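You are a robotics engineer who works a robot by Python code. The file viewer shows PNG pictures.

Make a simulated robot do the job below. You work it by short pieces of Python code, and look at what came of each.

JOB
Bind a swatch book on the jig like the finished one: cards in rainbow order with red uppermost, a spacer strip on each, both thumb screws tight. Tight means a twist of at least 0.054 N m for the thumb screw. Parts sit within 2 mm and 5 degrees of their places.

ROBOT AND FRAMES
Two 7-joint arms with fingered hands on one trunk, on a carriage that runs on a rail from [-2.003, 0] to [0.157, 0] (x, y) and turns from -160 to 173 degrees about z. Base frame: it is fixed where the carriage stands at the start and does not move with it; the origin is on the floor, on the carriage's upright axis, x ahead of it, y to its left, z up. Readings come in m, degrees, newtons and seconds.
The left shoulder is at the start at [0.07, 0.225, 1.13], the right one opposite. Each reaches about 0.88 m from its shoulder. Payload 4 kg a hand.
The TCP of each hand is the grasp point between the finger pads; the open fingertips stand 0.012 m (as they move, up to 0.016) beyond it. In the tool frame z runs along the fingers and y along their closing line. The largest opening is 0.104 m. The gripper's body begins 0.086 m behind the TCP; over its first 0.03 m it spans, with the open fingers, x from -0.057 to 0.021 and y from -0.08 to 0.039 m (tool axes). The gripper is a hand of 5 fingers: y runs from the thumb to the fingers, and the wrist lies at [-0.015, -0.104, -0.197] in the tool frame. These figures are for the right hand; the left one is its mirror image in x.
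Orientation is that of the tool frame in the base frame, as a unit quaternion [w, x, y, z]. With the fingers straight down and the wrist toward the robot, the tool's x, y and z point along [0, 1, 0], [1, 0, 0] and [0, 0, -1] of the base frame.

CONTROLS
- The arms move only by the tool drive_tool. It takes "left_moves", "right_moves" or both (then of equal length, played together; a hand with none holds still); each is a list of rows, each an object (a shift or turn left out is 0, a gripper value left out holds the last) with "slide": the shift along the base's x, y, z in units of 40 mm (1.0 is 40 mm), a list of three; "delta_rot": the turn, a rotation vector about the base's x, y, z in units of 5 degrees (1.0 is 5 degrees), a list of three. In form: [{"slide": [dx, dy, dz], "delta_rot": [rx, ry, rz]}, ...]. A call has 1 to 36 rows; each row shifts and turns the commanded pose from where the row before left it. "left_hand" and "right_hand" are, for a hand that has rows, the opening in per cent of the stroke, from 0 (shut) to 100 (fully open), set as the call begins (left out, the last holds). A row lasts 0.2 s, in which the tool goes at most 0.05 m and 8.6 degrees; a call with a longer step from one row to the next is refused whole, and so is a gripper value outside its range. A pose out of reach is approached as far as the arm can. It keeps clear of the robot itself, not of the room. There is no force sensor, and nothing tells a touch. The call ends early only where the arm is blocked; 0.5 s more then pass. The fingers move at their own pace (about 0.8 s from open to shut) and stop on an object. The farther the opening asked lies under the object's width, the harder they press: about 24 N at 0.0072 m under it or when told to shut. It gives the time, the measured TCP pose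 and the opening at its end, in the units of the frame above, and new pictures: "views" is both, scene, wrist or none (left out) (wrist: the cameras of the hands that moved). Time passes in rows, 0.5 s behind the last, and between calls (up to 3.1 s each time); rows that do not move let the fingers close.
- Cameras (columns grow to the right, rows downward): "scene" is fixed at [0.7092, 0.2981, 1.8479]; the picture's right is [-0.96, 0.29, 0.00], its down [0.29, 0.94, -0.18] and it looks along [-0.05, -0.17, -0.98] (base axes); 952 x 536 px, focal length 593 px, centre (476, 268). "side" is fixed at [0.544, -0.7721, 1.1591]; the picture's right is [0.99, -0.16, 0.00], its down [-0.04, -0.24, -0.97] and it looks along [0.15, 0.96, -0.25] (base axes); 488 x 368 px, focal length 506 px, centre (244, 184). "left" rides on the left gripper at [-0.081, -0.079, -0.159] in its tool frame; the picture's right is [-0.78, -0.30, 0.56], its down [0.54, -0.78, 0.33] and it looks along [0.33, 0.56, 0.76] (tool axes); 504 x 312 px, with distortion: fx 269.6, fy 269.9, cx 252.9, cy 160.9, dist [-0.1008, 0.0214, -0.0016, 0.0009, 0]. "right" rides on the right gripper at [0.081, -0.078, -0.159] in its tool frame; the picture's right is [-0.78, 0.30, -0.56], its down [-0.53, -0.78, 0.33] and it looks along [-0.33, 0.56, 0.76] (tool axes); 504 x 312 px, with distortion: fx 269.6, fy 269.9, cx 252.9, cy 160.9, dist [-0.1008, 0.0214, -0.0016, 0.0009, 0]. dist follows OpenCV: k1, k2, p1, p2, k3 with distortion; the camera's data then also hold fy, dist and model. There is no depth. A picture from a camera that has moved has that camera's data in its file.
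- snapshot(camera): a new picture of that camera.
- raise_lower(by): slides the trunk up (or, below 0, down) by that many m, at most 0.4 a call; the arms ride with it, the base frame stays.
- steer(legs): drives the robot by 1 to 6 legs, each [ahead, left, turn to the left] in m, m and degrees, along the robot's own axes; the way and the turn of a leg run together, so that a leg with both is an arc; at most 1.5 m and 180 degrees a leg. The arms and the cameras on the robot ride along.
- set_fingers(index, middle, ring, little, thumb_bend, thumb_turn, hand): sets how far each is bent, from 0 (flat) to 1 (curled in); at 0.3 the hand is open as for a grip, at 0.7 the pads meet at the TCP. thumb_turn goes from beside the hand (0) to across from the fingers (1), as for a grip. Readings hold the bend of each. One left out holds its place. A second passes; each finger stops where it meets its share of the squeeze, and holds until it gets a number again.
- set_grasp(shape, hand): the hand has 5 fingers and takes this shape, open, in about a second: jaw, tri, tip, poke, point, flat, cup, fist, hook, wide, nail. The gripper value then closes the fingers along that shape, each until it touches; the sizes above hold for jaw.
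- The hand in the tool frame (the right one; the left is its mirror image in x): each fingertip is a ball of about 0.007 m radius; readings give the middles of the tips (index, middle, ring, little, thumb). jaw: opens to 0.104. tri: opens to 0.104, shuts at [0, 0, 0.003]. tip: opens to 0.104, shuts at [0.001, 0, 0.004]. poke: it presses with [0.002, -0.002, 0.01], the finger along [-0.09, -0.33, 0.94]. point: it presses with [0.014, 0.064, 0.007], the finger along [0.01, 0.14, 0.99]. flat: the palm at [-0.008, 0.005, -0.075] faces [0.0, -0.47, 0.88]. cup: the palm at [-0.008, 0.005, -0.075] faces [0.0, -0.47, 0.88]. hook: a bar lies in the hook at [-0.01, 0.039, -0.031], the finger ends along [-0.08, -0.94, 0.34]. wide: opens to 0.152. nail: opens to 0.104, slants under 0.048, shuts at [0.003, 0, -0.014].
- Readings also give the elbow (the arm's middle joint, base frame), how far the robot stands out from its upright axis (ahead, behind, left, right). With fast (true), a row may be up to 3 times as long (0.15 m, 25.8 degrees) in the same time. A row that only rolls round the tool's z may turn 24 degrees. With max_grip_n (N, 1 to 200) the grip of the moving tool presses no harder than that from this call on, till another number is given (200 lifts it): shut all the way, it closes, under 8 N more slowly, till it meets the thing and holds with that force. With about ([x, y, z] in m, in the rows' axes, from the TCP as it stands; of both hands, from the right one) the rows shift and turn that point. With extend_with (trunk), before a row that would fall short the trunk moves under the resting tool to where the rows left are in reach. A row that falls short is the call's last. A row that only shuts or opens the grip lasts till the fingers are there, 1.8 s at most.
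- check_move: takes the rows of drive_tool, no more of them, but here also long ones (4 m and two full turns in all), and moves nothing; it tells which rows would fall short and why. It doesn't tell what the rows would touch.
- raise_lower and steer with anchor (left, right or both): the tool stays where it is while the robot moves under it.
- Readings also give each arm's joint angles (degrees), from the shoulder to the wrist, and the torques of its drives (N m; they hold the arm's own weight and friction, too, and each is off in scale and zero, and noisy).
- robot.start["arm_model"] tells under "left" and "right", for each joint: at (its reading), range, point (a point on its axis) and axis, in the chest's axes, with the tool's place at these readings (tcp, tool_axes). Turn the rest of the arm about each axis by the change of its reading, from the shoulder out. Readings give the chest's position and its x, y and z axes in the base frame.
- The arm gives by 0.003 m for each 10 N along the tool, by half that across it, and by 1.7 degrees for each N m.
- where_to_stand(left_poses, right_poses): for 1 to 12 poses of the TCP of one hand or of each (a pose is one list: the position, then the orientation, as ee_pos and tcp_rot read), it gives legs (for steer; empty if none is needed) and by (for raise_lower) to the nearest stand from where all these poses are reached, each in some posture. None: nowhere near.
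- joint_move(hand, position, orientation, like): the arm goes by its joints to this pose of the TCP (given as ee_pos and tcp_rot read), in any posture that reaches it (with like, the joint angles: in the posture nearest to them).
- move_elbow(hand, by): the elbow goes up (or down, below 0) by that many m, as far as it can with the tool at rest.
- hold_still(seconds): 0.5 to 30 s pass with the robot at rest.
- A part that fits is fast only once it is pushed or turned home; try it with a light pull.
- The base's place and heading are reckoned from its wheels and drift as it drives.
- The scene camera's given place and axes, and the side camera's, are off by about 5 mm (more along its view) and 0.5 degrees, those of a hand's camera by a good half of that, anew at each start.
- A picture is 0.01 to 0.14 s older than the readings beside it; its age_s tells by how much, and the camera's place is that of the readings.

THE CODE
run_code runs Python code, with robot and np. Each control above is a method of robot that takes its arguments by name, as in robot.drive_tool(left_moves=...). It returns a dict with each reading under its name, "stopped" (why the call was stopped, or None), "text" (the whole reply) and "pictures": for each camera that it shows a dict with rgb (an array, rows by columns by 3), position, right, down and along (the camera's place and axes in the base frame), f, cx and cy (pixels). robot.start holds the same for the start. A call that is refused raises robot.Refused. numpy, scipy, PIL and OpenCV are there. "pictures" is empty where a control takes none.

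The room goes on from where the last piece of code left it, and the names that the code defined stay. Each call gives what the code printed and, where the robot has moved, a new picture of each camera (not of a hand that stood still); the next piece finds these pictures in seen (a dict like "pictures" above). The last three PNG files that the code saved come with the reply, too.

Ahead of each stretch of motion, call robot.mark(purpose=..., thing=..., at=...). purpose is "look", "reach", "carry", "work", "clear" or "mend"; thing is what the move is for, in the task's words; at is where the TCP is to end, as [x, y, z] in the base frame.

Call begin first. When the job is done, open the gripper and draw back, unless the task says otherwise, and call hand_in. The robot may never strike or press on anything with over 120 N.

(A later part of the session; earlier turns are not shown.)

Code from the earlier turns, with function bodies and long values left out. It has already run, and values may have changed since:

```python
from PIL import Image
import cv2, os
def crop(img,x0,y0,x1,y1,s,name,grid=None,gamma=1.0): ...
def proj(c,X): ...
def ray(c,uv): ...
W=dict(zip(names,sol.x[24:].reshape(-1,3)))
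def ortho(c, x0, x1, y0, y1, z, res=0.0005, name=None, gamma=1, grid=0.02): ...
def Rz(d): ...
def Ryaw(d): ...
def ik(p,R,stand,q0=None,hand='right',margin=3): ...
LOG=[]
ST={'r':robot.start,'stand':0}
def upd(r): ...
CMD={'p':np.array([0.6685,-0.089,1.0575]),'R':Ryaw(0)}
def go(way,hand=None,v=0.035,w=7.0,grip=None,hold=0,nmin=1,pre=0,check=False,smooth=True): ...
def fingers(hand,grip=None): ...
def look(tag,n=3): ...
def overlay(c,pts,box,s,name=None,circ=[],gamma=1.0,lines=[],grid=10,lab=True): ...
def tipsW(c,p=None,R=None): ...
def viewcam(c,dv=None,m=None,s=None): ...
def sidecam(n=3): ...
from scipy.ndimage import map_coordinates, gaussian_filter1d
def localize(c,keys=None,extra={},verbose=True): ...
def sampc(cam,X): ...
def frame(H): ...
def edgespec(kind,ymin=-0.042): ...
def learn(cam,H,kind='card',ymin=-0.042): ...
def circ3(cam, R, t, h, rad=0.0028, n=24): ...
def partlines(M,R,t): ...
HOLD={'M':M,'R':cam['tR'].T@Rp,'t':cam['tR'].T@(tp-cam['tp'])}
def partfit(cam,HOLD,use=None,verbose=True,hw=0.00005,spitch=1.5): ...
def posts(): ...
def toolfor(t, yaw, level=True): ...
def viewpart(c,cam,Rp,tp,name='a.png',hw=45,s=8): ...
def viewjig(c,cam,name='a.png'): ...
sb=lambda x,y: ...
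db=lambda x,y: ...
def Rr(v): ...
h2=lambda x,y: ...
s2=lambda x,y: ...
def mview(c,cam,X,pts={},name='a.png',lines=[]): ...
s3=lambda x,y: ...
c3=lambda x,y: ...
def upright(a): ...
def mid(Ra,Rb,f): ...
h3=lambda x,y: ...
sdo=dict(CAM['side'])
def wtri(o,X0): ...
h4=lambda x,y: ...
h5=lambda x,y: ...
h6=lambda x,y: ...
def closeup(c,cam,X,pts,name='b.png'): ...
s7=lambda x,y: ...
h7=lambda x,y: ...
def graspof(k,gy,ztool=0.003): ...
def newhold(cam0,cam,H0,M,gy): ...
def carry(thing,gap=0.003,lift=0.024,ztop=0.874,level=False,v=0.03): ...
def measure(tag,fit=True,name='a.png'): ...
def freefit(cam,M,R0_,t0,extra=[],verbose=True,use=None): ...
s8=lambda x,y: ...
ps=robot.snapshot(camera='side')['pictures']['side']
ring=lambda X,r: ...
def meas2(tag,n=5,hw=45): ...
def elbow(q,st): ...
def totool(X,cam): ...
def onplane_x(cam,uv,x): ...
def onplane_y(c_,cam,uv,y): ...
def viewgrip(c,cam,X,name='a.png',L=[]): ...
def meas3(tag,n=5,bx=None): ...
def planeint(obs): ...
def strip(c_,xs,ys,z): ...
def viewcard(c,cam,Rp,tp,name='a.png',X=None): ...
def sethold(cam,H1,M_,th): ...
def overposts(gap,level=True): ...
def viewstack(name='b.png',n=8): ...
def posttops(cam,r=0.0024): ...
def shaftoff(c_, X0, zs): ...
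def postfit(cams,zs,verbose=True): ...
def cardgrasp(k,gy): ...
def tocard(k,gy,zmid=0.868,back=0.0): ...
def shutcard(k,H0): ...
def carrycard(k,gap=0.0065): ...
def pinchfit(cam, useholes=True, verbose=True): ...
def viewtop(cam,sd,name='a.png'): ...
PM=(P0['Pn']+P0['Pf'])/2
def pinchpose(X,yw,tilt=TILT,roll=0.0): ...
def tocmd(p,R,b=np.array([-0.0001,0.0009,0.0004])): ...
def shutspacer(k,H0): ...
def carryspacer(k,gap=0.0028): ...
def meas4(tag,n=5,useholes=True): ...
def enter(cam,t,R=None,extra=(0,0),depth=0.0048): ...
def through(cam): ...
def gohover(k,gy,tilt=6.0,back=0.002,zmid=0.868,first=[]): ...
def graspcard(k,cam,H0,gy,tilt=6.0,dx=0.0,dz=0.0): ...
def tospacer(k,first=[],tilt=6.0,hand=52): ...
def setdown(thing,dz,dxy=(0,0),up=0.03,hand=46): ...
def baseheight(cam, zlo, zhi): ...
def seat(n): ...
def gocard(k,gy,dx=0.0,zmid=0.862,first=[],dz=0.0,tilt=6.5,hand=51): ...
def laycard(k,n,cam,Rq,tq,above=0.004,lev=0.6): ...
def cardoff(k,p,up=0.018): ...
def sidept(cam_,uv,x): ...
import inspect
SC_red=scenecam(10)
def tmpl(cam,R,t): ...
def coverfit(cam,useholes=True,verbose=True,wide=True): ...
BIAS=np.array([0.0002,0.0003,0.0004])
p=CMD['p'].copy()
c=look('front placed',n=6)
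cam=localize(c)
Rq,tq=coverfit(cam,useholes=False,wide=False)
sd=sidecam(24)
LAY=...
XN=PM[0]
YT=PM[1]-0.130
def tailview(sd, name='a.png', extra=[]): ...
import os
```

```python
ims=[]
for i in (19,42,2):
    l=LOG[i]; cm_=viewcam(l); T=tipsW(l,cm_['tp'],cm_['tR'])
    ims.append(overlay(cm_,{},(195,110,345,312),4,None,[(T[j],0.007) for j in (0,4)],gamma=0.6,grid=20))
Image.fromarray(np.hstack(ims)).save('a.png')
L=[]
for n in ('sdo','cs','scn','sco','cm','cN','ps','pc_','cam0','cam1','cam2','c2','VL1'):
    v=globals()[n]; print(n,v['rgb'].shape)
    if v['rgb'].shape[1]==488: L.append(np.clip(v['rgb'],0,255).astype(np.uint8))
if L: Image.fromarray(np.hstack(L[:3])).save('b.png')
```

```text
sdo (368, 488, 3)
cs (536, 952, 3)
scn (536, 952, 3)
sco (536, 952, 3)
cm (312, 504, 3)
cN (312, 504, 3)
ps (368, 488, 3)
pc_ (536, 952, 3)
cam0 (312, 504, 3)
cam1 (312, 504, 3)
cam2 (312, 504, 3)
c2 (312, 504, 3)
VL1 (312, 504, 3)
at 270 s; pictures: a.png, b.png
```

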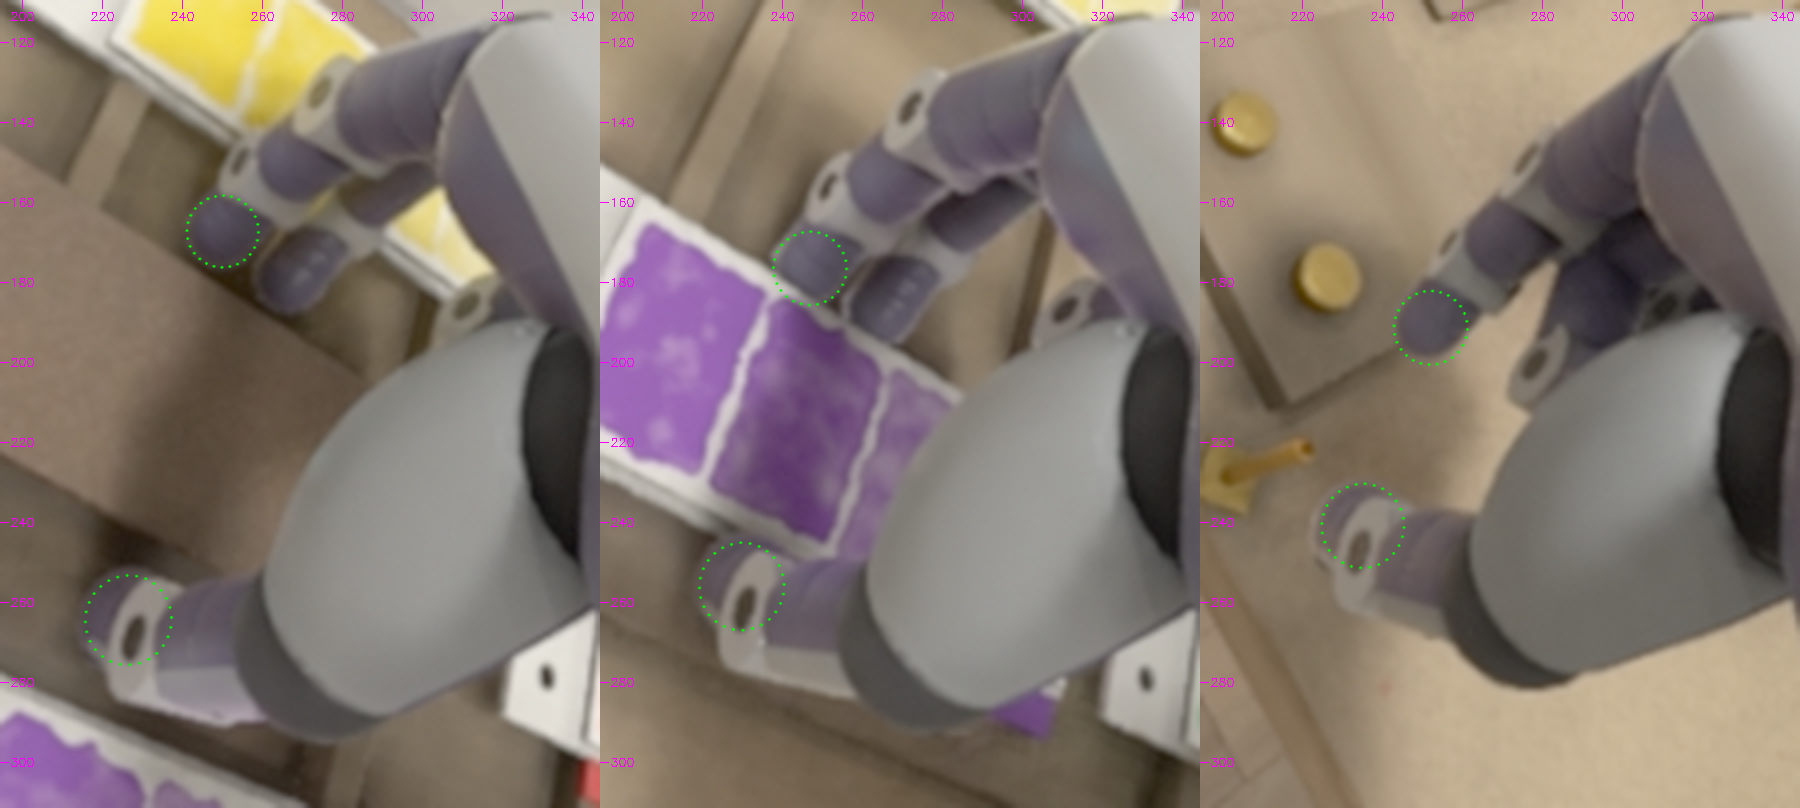

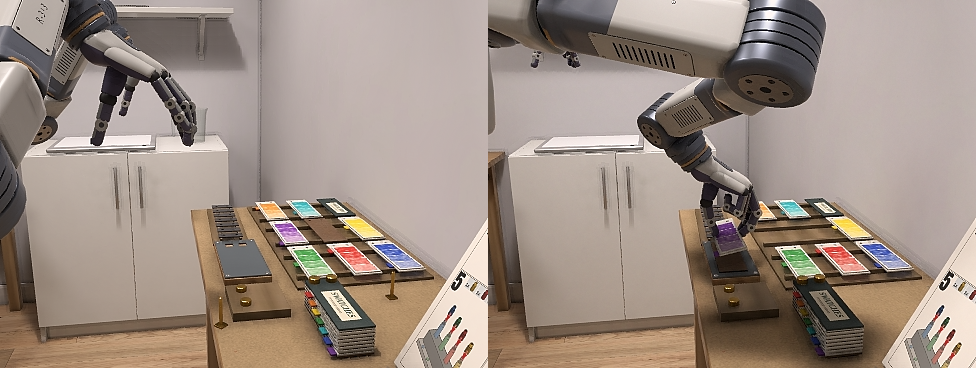

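```python
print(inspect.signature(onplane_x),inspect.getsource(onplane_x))
def tp_(i,uv,x):
    cm_=viewcam(LOG[i]); d=cm_['tR'].T@np.ravel(ray(cm_,np.array(uv))); o=cm_['tR'].T@(cm_['position']-cm_['tp']); return np.round(1000*(o+d*(x-o[0])/d[0]),1)
for i,off,th,dip,pip_,xi in((19,0,(134,637),(240,160),(319,92),0.009),(42,600,(745,607),(826,186),(909,106),0.009),(2,1200,(1360,552),(1449,244),(1527,160),0.001)):
    f=lambda u:(195+(u[0]-off)/4-0.5,110+u[1]/4-0.5)
    print(i,np.round(1000*np.array(LOG[i]['r']['right_fingertips'])[[0,4]],1).tolist())
    for hw in (0.007,0.009): print('   thumb IP',tp_(i,f(th),hw),'DIP',tp_(i,f(dip),xi+hw),'PIP',tp_(i,f(pip_),xi+hw))
a=crop(ps['rgb'],205,170,285,260,10,None,10,0.7); b=crop(sdo['rgb'],80,50,210,160,8,None,10,0.7); Image.fromarray(np.hstack([a[:880],b[:880]])).save('a.png')
```

```text
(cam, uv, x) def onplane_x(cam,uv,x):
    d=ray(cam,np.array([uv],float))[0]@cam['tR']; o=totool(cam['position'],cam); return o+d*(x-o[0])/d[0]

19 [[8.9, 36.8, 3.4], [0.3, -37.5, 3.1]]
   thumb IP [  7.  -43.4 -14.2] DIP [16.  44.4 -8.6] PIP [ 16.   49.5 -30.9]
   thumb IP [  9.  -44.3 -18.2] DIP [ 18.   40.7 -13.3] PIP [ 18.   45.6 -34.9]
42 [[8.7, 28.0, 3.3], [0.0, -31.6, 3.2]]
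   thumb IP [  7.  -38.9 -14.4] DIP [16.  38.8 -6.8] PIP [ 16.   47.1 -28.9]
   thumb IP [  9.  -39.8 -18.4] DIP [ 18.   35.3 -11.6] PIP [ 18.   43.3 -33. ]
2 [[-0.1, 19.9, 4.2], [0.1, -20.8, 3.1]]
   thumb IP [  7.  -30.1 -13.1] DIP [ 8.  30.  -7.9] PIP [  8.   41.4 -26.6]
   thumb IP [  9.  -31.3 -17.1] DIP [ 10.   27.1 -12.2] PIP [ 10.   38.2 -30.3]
at 270 s; pictures: a.png
```

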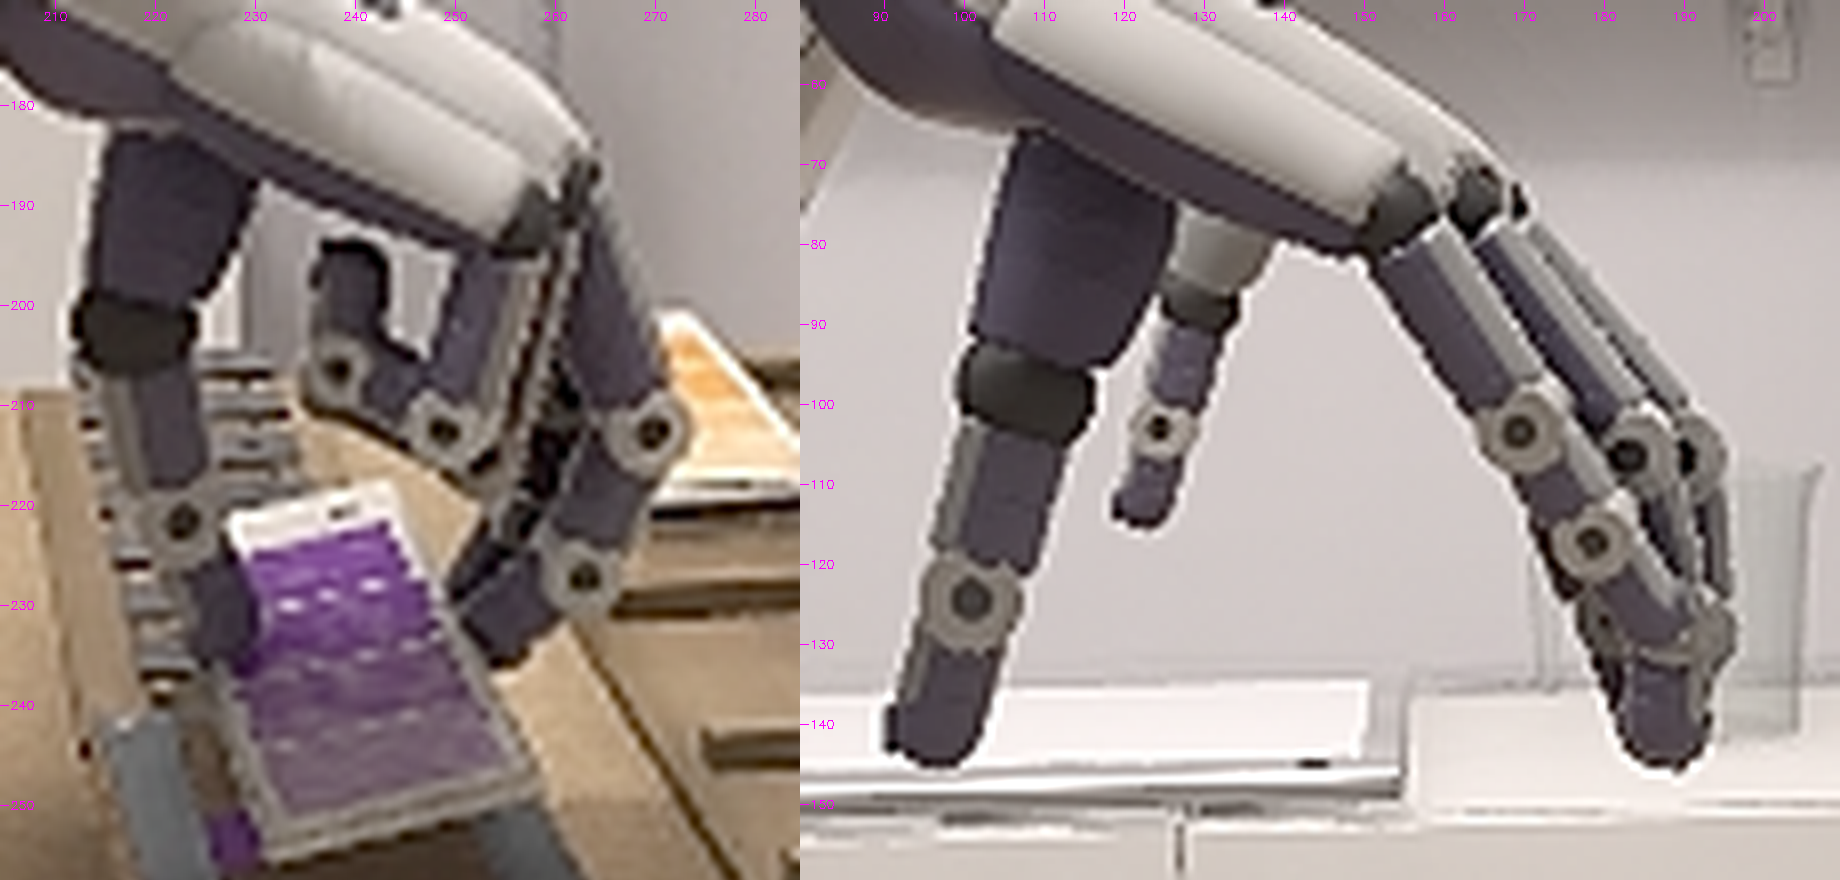

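```python
f=lambda u:(195+(u[0]-1200)/4-0.5,110+u[1]/4-0.5)
print('middle DIP (tip shape)',[tp_(2,f((1532,366)),x) for x in(-0.001,-0.003)])
print('nail: DIP',[tp_(130,(278.6,200.6),x) for x in(-0.001,-0.003)],'PIP',[tp_(130,(288.8,166.5),x) for x in(-0.001,-0.003)])
ims=[ortho(SC_red,0.622,0.712,-0.02,0.05,z,res=0.00012,gamma=0.75,grid=0.01) for z in(0.8217,0.8263,0.831)]
Image.fromarray(np.hstack(ims)).save('a.png')
print([(i,l['tag']) for i,l in enumerate(LOG) if 44<i<75])
```

```text
middle DIP (tip shape) [array([ -1. ,   2.5, -32.5]), array([ -3. ,   4.5, -29.4])]
nail: DIP [array([ -1. ,   2.6, -33.6]), array([ -3. ,   4.5, -30.5])] PIP [array([ -1. ,  29.1, -34.3]), array([ -3. ,  31.7, -31.2])]
[(45, 'violet levelled'), (46, 'violet on tips'), (47, 'violet entered'), (48, 'violet low'), (49, 'violet placed, over s0'), (50, 'hover s0'), (51, 'hover s1'), (52, 'at s1'), (53, 's1 gripped'), (54, 's1 over posts'), (55, 's1 near tips'), (56, 's1 entered'), (57, 'spacer 1 placed'), (58, 'hover blue'), (59, 'at blue'), (60, 'blue gripped'), (61, 'blue over posts'), (62, 'blue entered'), (63, 'at s2'), (64, 's2 gripped'), (65, 's2 above posts'), (66, 's2 near tips'), (67, 's2 entered'), (68, 'spacer strip placed'), (69, 'hover cyan'), (70, 'at cyan'), (71, 'cyan gripped'), (72, 'cyan over posts'), (73, 'cyan entered'), (74, 'cyan placed')]
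at 270 s; pictures: a.png
```

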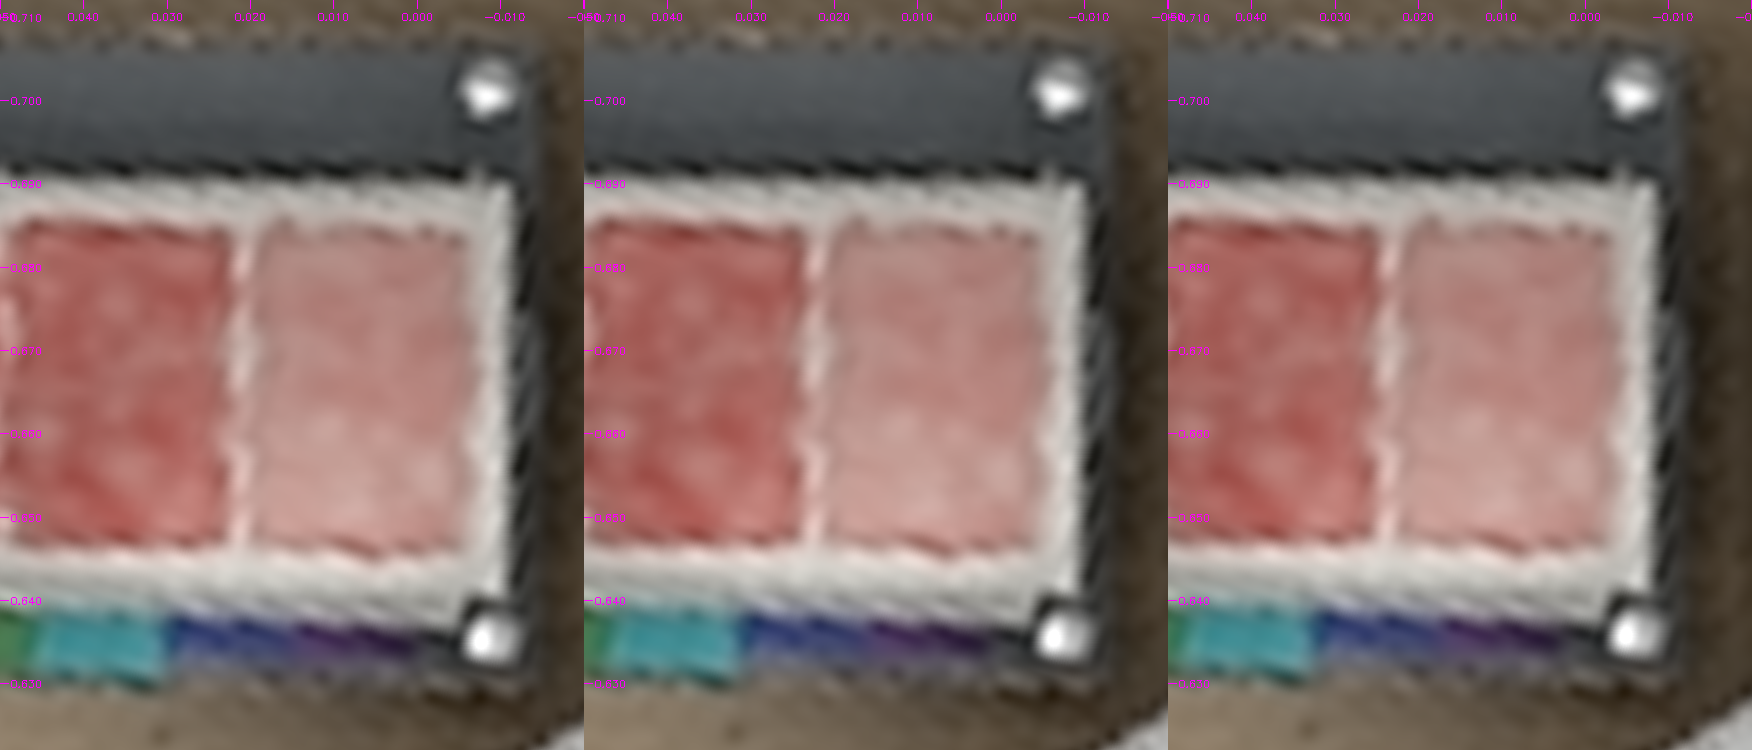

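```python
QB=np.array([0.0005,0,0.0035])   # middle between the ball centres, shape tip
def ballpose(X,yw=0,tilt=0,roll=0):
    R=Rz(yw)@Rr([tilt,roll,0])@Ryaw(0); return np.array(X)-R@QB,R
q0=ST['r']['right_joint angles']
for X,tl in(([0.664,0.004,0.87],20),([0.664,0.004,0.8237],20),([0.668,0.004,0.85],15),([0.6486,-0.0677,0.822],0),([0.6486,-0.1115,0.822],0),([0.6486,-0.1115,0.86],0)):
    print(X,[(h,cz,np.round(ik(*ballpose(X,0,tl),(0.156,h,cz),q0)[0]).tolist()) for h,cz in((51,1.224),(51,1.27))])
pc,Rc=tocmd(*ballpose([0.664,0.004,0.8237],0,20),BIAS)
go([(pc+[0,0,0.05],Rc),(pc,Rc)],check=True)
```

```text
[0.664, 0.004, 0.87] [(51, 1.224, [54.0, 101.0, -107.0, 141.0, -2.0, -57.0, 140.0]), (51, 1.27, [48.0, 94.0, -108.0, 136.0, -9.0, -60.0, 148.0])]
[0.664, 0.004, 0.8237] [(51, 1.224, [48.0, 94.0, -108.0, 136.0, -9.0, -60.0, 148.0]), (51, 1.27, [44.0, 87.0, -110.0, 129.0, -15.0, -61.0, 154.0])]
[0.668, 0.004, 0.85] [(51, 1.224, [52.0, 96.0, -104.0, 140.0, 2.0, -64.0, 137.0]), (51, 1.27, [48.0, 89.0, -107.0, 133.0, -4.0, -64.0, 143.0])]
[0.6486, -0.0677, 0.822] [(51, 1.224, [48.0, 96.0, -109.0, 140.0, 3.0, -73.0, 130.0]), (51, 1.27, [45.0, 88.0, -111.0, 133.0, -1.0, -72.0, 136.0])]
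[0.6486, -0.1115, 0.822] [(51, 1.224, [46.0, 103.0, -112.0, 140.0, -4.0, -65.0, 132.0]), (51, 1.27, [43.0, 94.0, -115.0, 133.0, -8.0, -67.0, 139.0])]
[0.6486, -0.1115, 0.86] [(51, 1.224, [55.0, 112.0, -113.0, 141.0, 4.0, -58.0, 122.0]), (51, 1.27, [45.0, 101.0, -113.0, 138.0, -5.0, -66.0, 134.0])]
every row is in reach
right fingertips at the last pose, as now bent (base frame): [[0.695, -0.002, 0.84], [0.661, -0.023, 0.868], [0.657, -0.04, 0.87], [0.656, -0.053, 0.872], [0.633, -0.002, 0.84]]
at 270 s; pictures: scene, side
```

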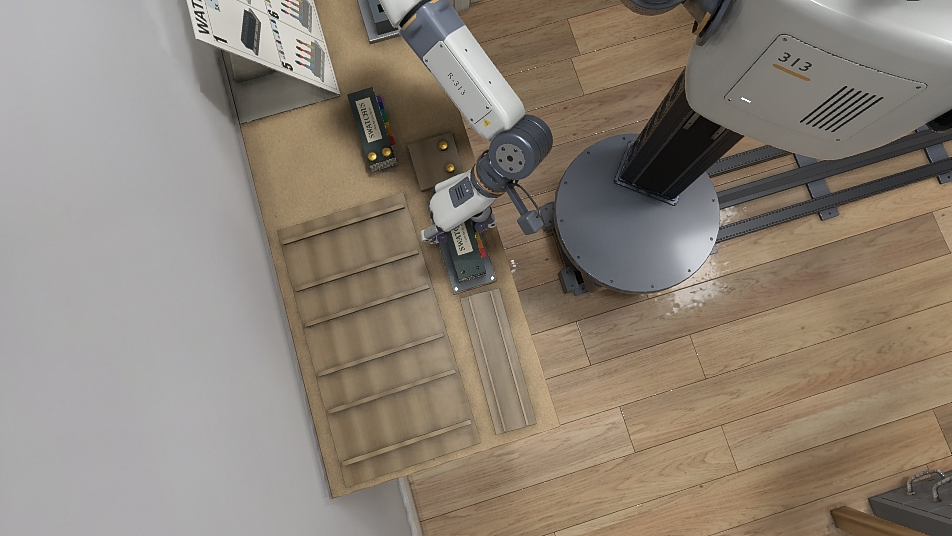

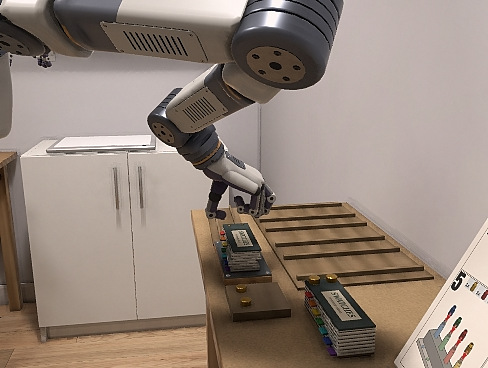

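```python
pc,Rc=tocmd(*ballpose([0.6639,0.004,0.8237],0,20),BIAS)
robot.mark(purpose='reach',thing='cards (tail of the stack)',at=[float(x) for x in pc])
upd(robot.set_grasp(shape='tip',hand='right'))
go([(pc+[0.001,0.012,0.047],Rc),(pc+[0,0,0.032],Rc),(pc+[0,0,0.016],Rc)],v=0.03,hand=70)
print(ST['r']['right_fingertips'],ST['r']['right_bend'])
def viewtail(tag,n=10,name='a.png',hc=True):
    c=look(tag,n=4); cam=localize(c); sd=sidecam(n); T=tipsW(c,cam['tp'],cam['tR']); print('   balls',np.round(T[4],4),np.round(T[0],4))
    tailview(sd,'b.png')
    a=overlay(cam,{k:W[k] for k in('j_rn','j_rf','j_ln','j_lf')},(120,120,320,312),5,None,[(T[j],0.007) for j in(0,4)],gamma=0.6,grid=20,lab=False)
    b=overlay(sd,{},(205,205,285,285),12,None,[(T[j],0.007) for j in(0,4)],gamma=0.7)
    Image.fromarray(np.hstack([a,b])[:,:1900]).save(name); return c,cam,sd,T
c,cam,sd,T=viewtail('above tail')
```

```text
t 271.4 stop None p [0.6671 0.0705 0.878 ] yaw -0.23 tilt 0.10 10.30 w 0.0984 q [59.7, 82.5, -97.1, 139.5, 19.9, -80.8, 127.6] chest [0.1569, 0.0012, 1.2238]
t 272.9 stop None p [0.665  0.0014 0.8438] yaw -0.03 tilt -0.16 20.20 w 0.0696 q [49.0, 96.0, -107.1, 138.3, -7.8, -59.9, 145.8] chest [0.1568, 0.0013, 1.2238]
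   rows 5 meas-cmd mm [ 1.3    -0.6331  1.3821]
[[0.0004, 0.0429, 0.0034], [-0.0084, -0.0024, -0.0469], [-0.025, -0.007, -0.0547], [-0.0357, -0.0071, -0.0617], [-0.0003, -0.0447, 0.0029]] [0.42, 0.93, 0.95, 0.96, 0.43, 1.0]
look 131 above tail
 loc above tail j_ln j_rf rms 0.08
   tcp(map) [0.6642 0.002  0.8422] true-cmd [ 0.5 -0.  -0.2] [ 0.07 -0.13  0.01]
   balls [0.6195 0.0027 0.8393] [0.7071 0.0036 0.8392]
at 273 s; pictures: scene, right, side, b.png, a.png
```

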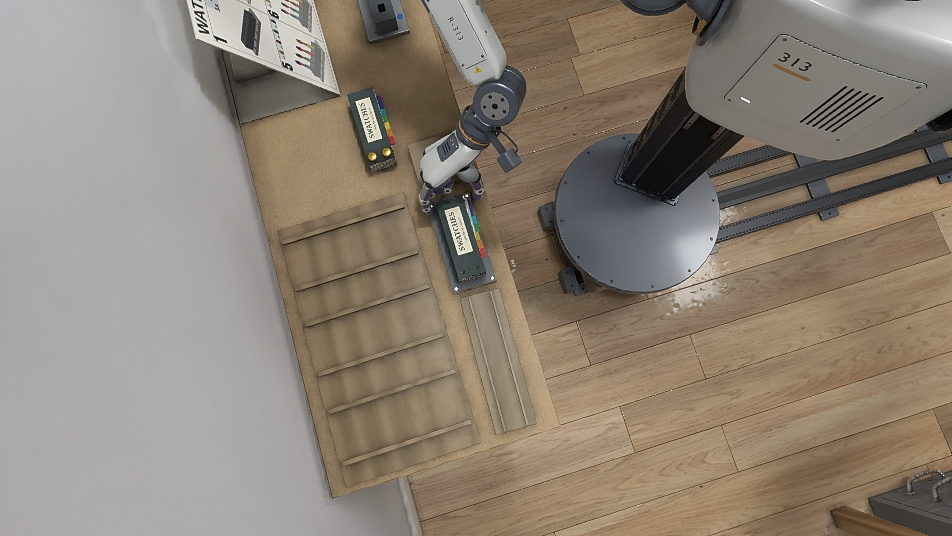

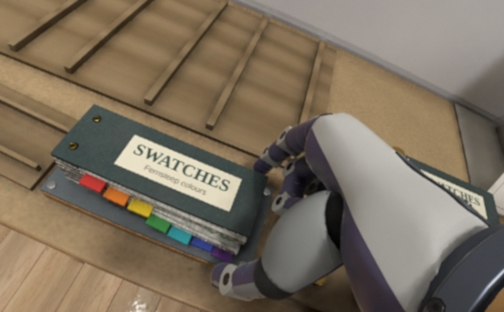

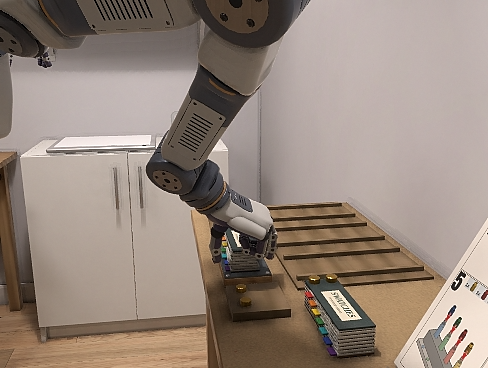

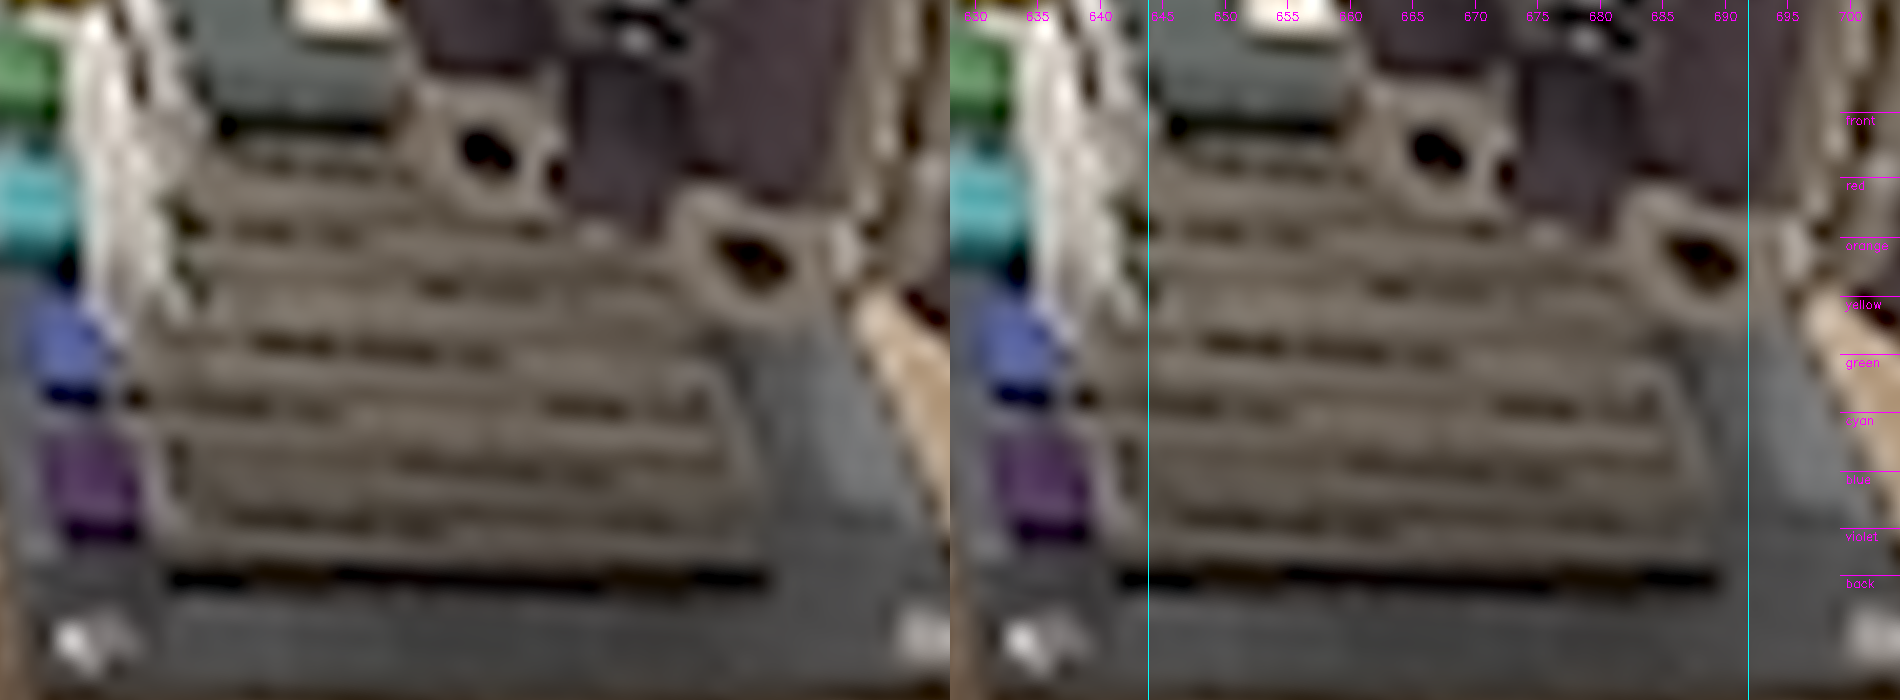

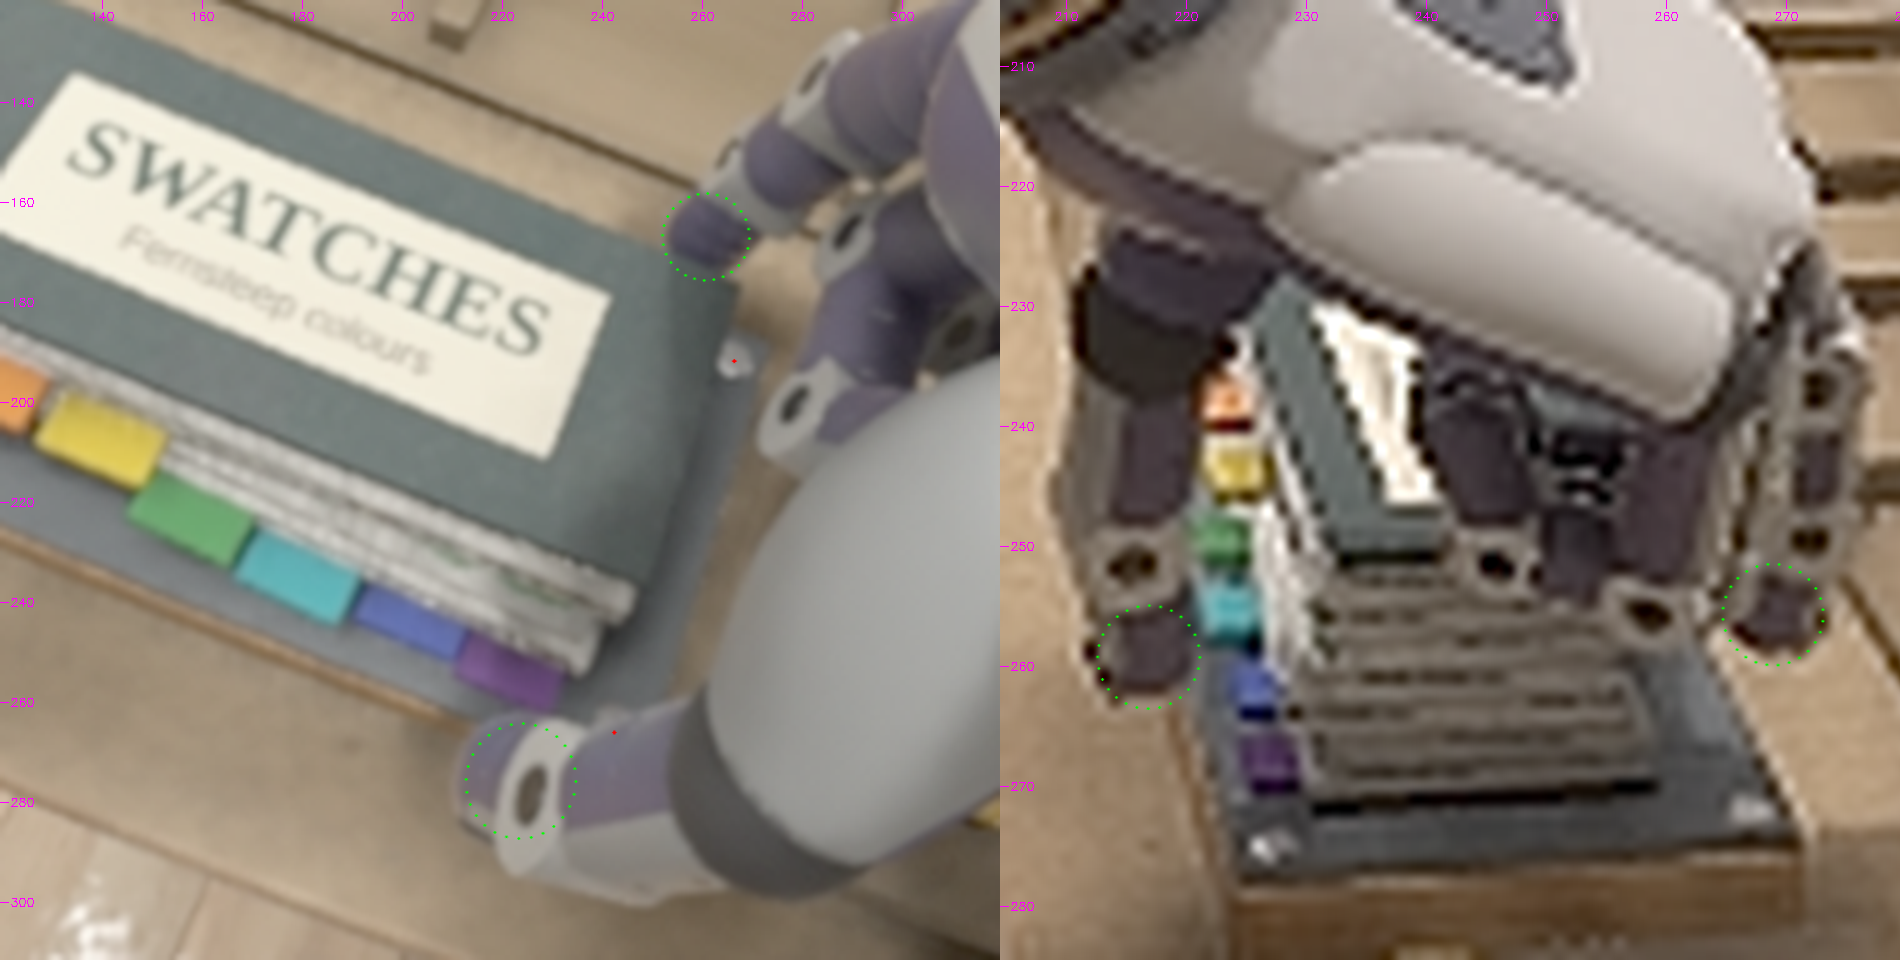

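```python
TABY={'violet':0.007,'blue':0.0235,'cyan':0.0395,'green':0.0555,'yellow':0.0715,'orange':0.0875,'red':0.1035}
def tabs(cam,name='c.png'):
    out={}; ims=[]
    for k,y in TABY.items():
        ys=y+np.linspace(-0.004,0.004,5); xs=np.arange(0.626,0.647,0.00005); P=np.stack(np.broadcast_arrays(xs[None,:],ys[:,None],LAY[k]),-1)
        uv=proj(cam,P.reshape(-1,3))
        if not((uv>1).all() and (uv<[502,310]).all()): continue
        v=sampc(cam,P).mean(0); ch=v/(v.sum(1,keepdims=True)+20); s=np.linalg.norm(ch-ch.mean(1,keepdims=True),axis=1)*np.sqrt(v.sum(1)); i=np.argmax(gaussian_filter1d(s,30)); ref=v[i]
        d=np.linalg.norm(gaussian_filter1d(v,4,axis=0,order=1,mode='nearest'),axis=1); lo=max(0,i-150); a=lo+np.argmax(d[lo:i]) if i>lo else i; b=i+np.argmax(d[i:i+150]) 
        out[k]=(xs[a],xs[b]); ims.append(ortho(cam,0.622,0.656,y-0.012,y+0.012,LAY[k],res=0.0001,gamma=0.7,grid=0.005))
        r_=int((0.656-0.644)/0.0001); cv2.line(ims[-1],(0,r_),(240,r_),(0,255,255),1); cv2.line(ims[-1],(0,r_+80),(240,r_+80),(0,255,255),1)
    print('   tabs outer/inner',{k:'%.1f/%.1f'%(1000*a-636,1000*b-644) for k,(a,b) in out.items()})
    if name and ims: Image.fromarray(np.hstack([m[:339] for m in ims[::-1]])).save(name)
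    return out
tabs(cam)
robot.mark(purpose='work',thing='cards (square the stack)',at=[float(x) for x in pc])
go((pc+[0.0002,0.0005,0.0002],Rc),nmin=3)
c=look('level 1',n=3); cam=localize(c); B=cam['tp']+cam['tR']@QB; print(B)
assert 0.8226<B[2]<0.8252 and abs(B[0]-0.664)<0.0012
fingers(54,5)
c,cam,sd,T=viewtail('level 1 shut'); tabs(cam);
```

```text
tabs outer/inner {'violet': '-3.0/-4.5', 'blue': '-2.0/-2.8', 'cyan': '-4.6/-3.2', 'green': '-3.8/-3.9', 'yellow': '-0.5/2.0', 'orange': '-0.9/-0.8', 'red': '-0.2/1.3'}
t 273.8 stop None p [0.6647 0.002  0.8273] yaw -0.03 tilt -0.16 20.20 w 0.0696 q [48.0, 93.4, -108.1, 136.0, -9.8, -60.4, 148.1] chest [0.1569, 0.0012, 1.2238]
   rows 3 meas-cmd mm [ 0.8    -0.5331  0.6821]
look 132 level 1
 loc level 1 j_ln j_rf rms 0.07
   tcp(map) [0.6646 0.0029 0.8264] true-cmd [ 0.7  0.4 -0.2] [ 0.09 -0.16 -0.02]
[0.6646 0.0046 0.8233]
t 274.9 stop None p [0.6647 0.002  0.8274] yaw -0.04 tilt -0.24 20.12 w 0.055 q [48.0, 93.5, -108.1, 136.0, -9.8, -60.4, 148.1] chest [0.157, 0.0012, 1.2238]
   tips [[0.0003, 0.0349, 0.0035], [-0.009, -0.0039, -0.0478], [-0.025, -0.007, -0.0547], [-0.0357, -0.0071, -0.0617], [-0.0007, -0.036, 0.0027]] [0.48, 0.93, 0.95, 0.96, 0.5, 1.0]
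look 133 level 1 shut
 loc level 1 shut j_ln j_rf rms 0.07
   tcp(map) [0.6644 0.0029 0.8266] true-cmd [ 0.5  0.3 -0. ] [ 0.1  -0.17 -0.09]
   balls [0.6284 0.0032 0.8237] [0.6993 0.0043 0.8235]
   tabs outer/inner {'violet': '-0.9/-2.5', 'blue': '-2.1/-2.9', 'cyan': '-4.7/-3.2', 'green': '-4.0/-3.9', 'yellow': '-0.6/1.9', 'orange': '-1.0/-0.9', 'red': '-0.2/1.2'}
at 275 s; pictures: scene, right, side, b.png, a.png, c.png
```

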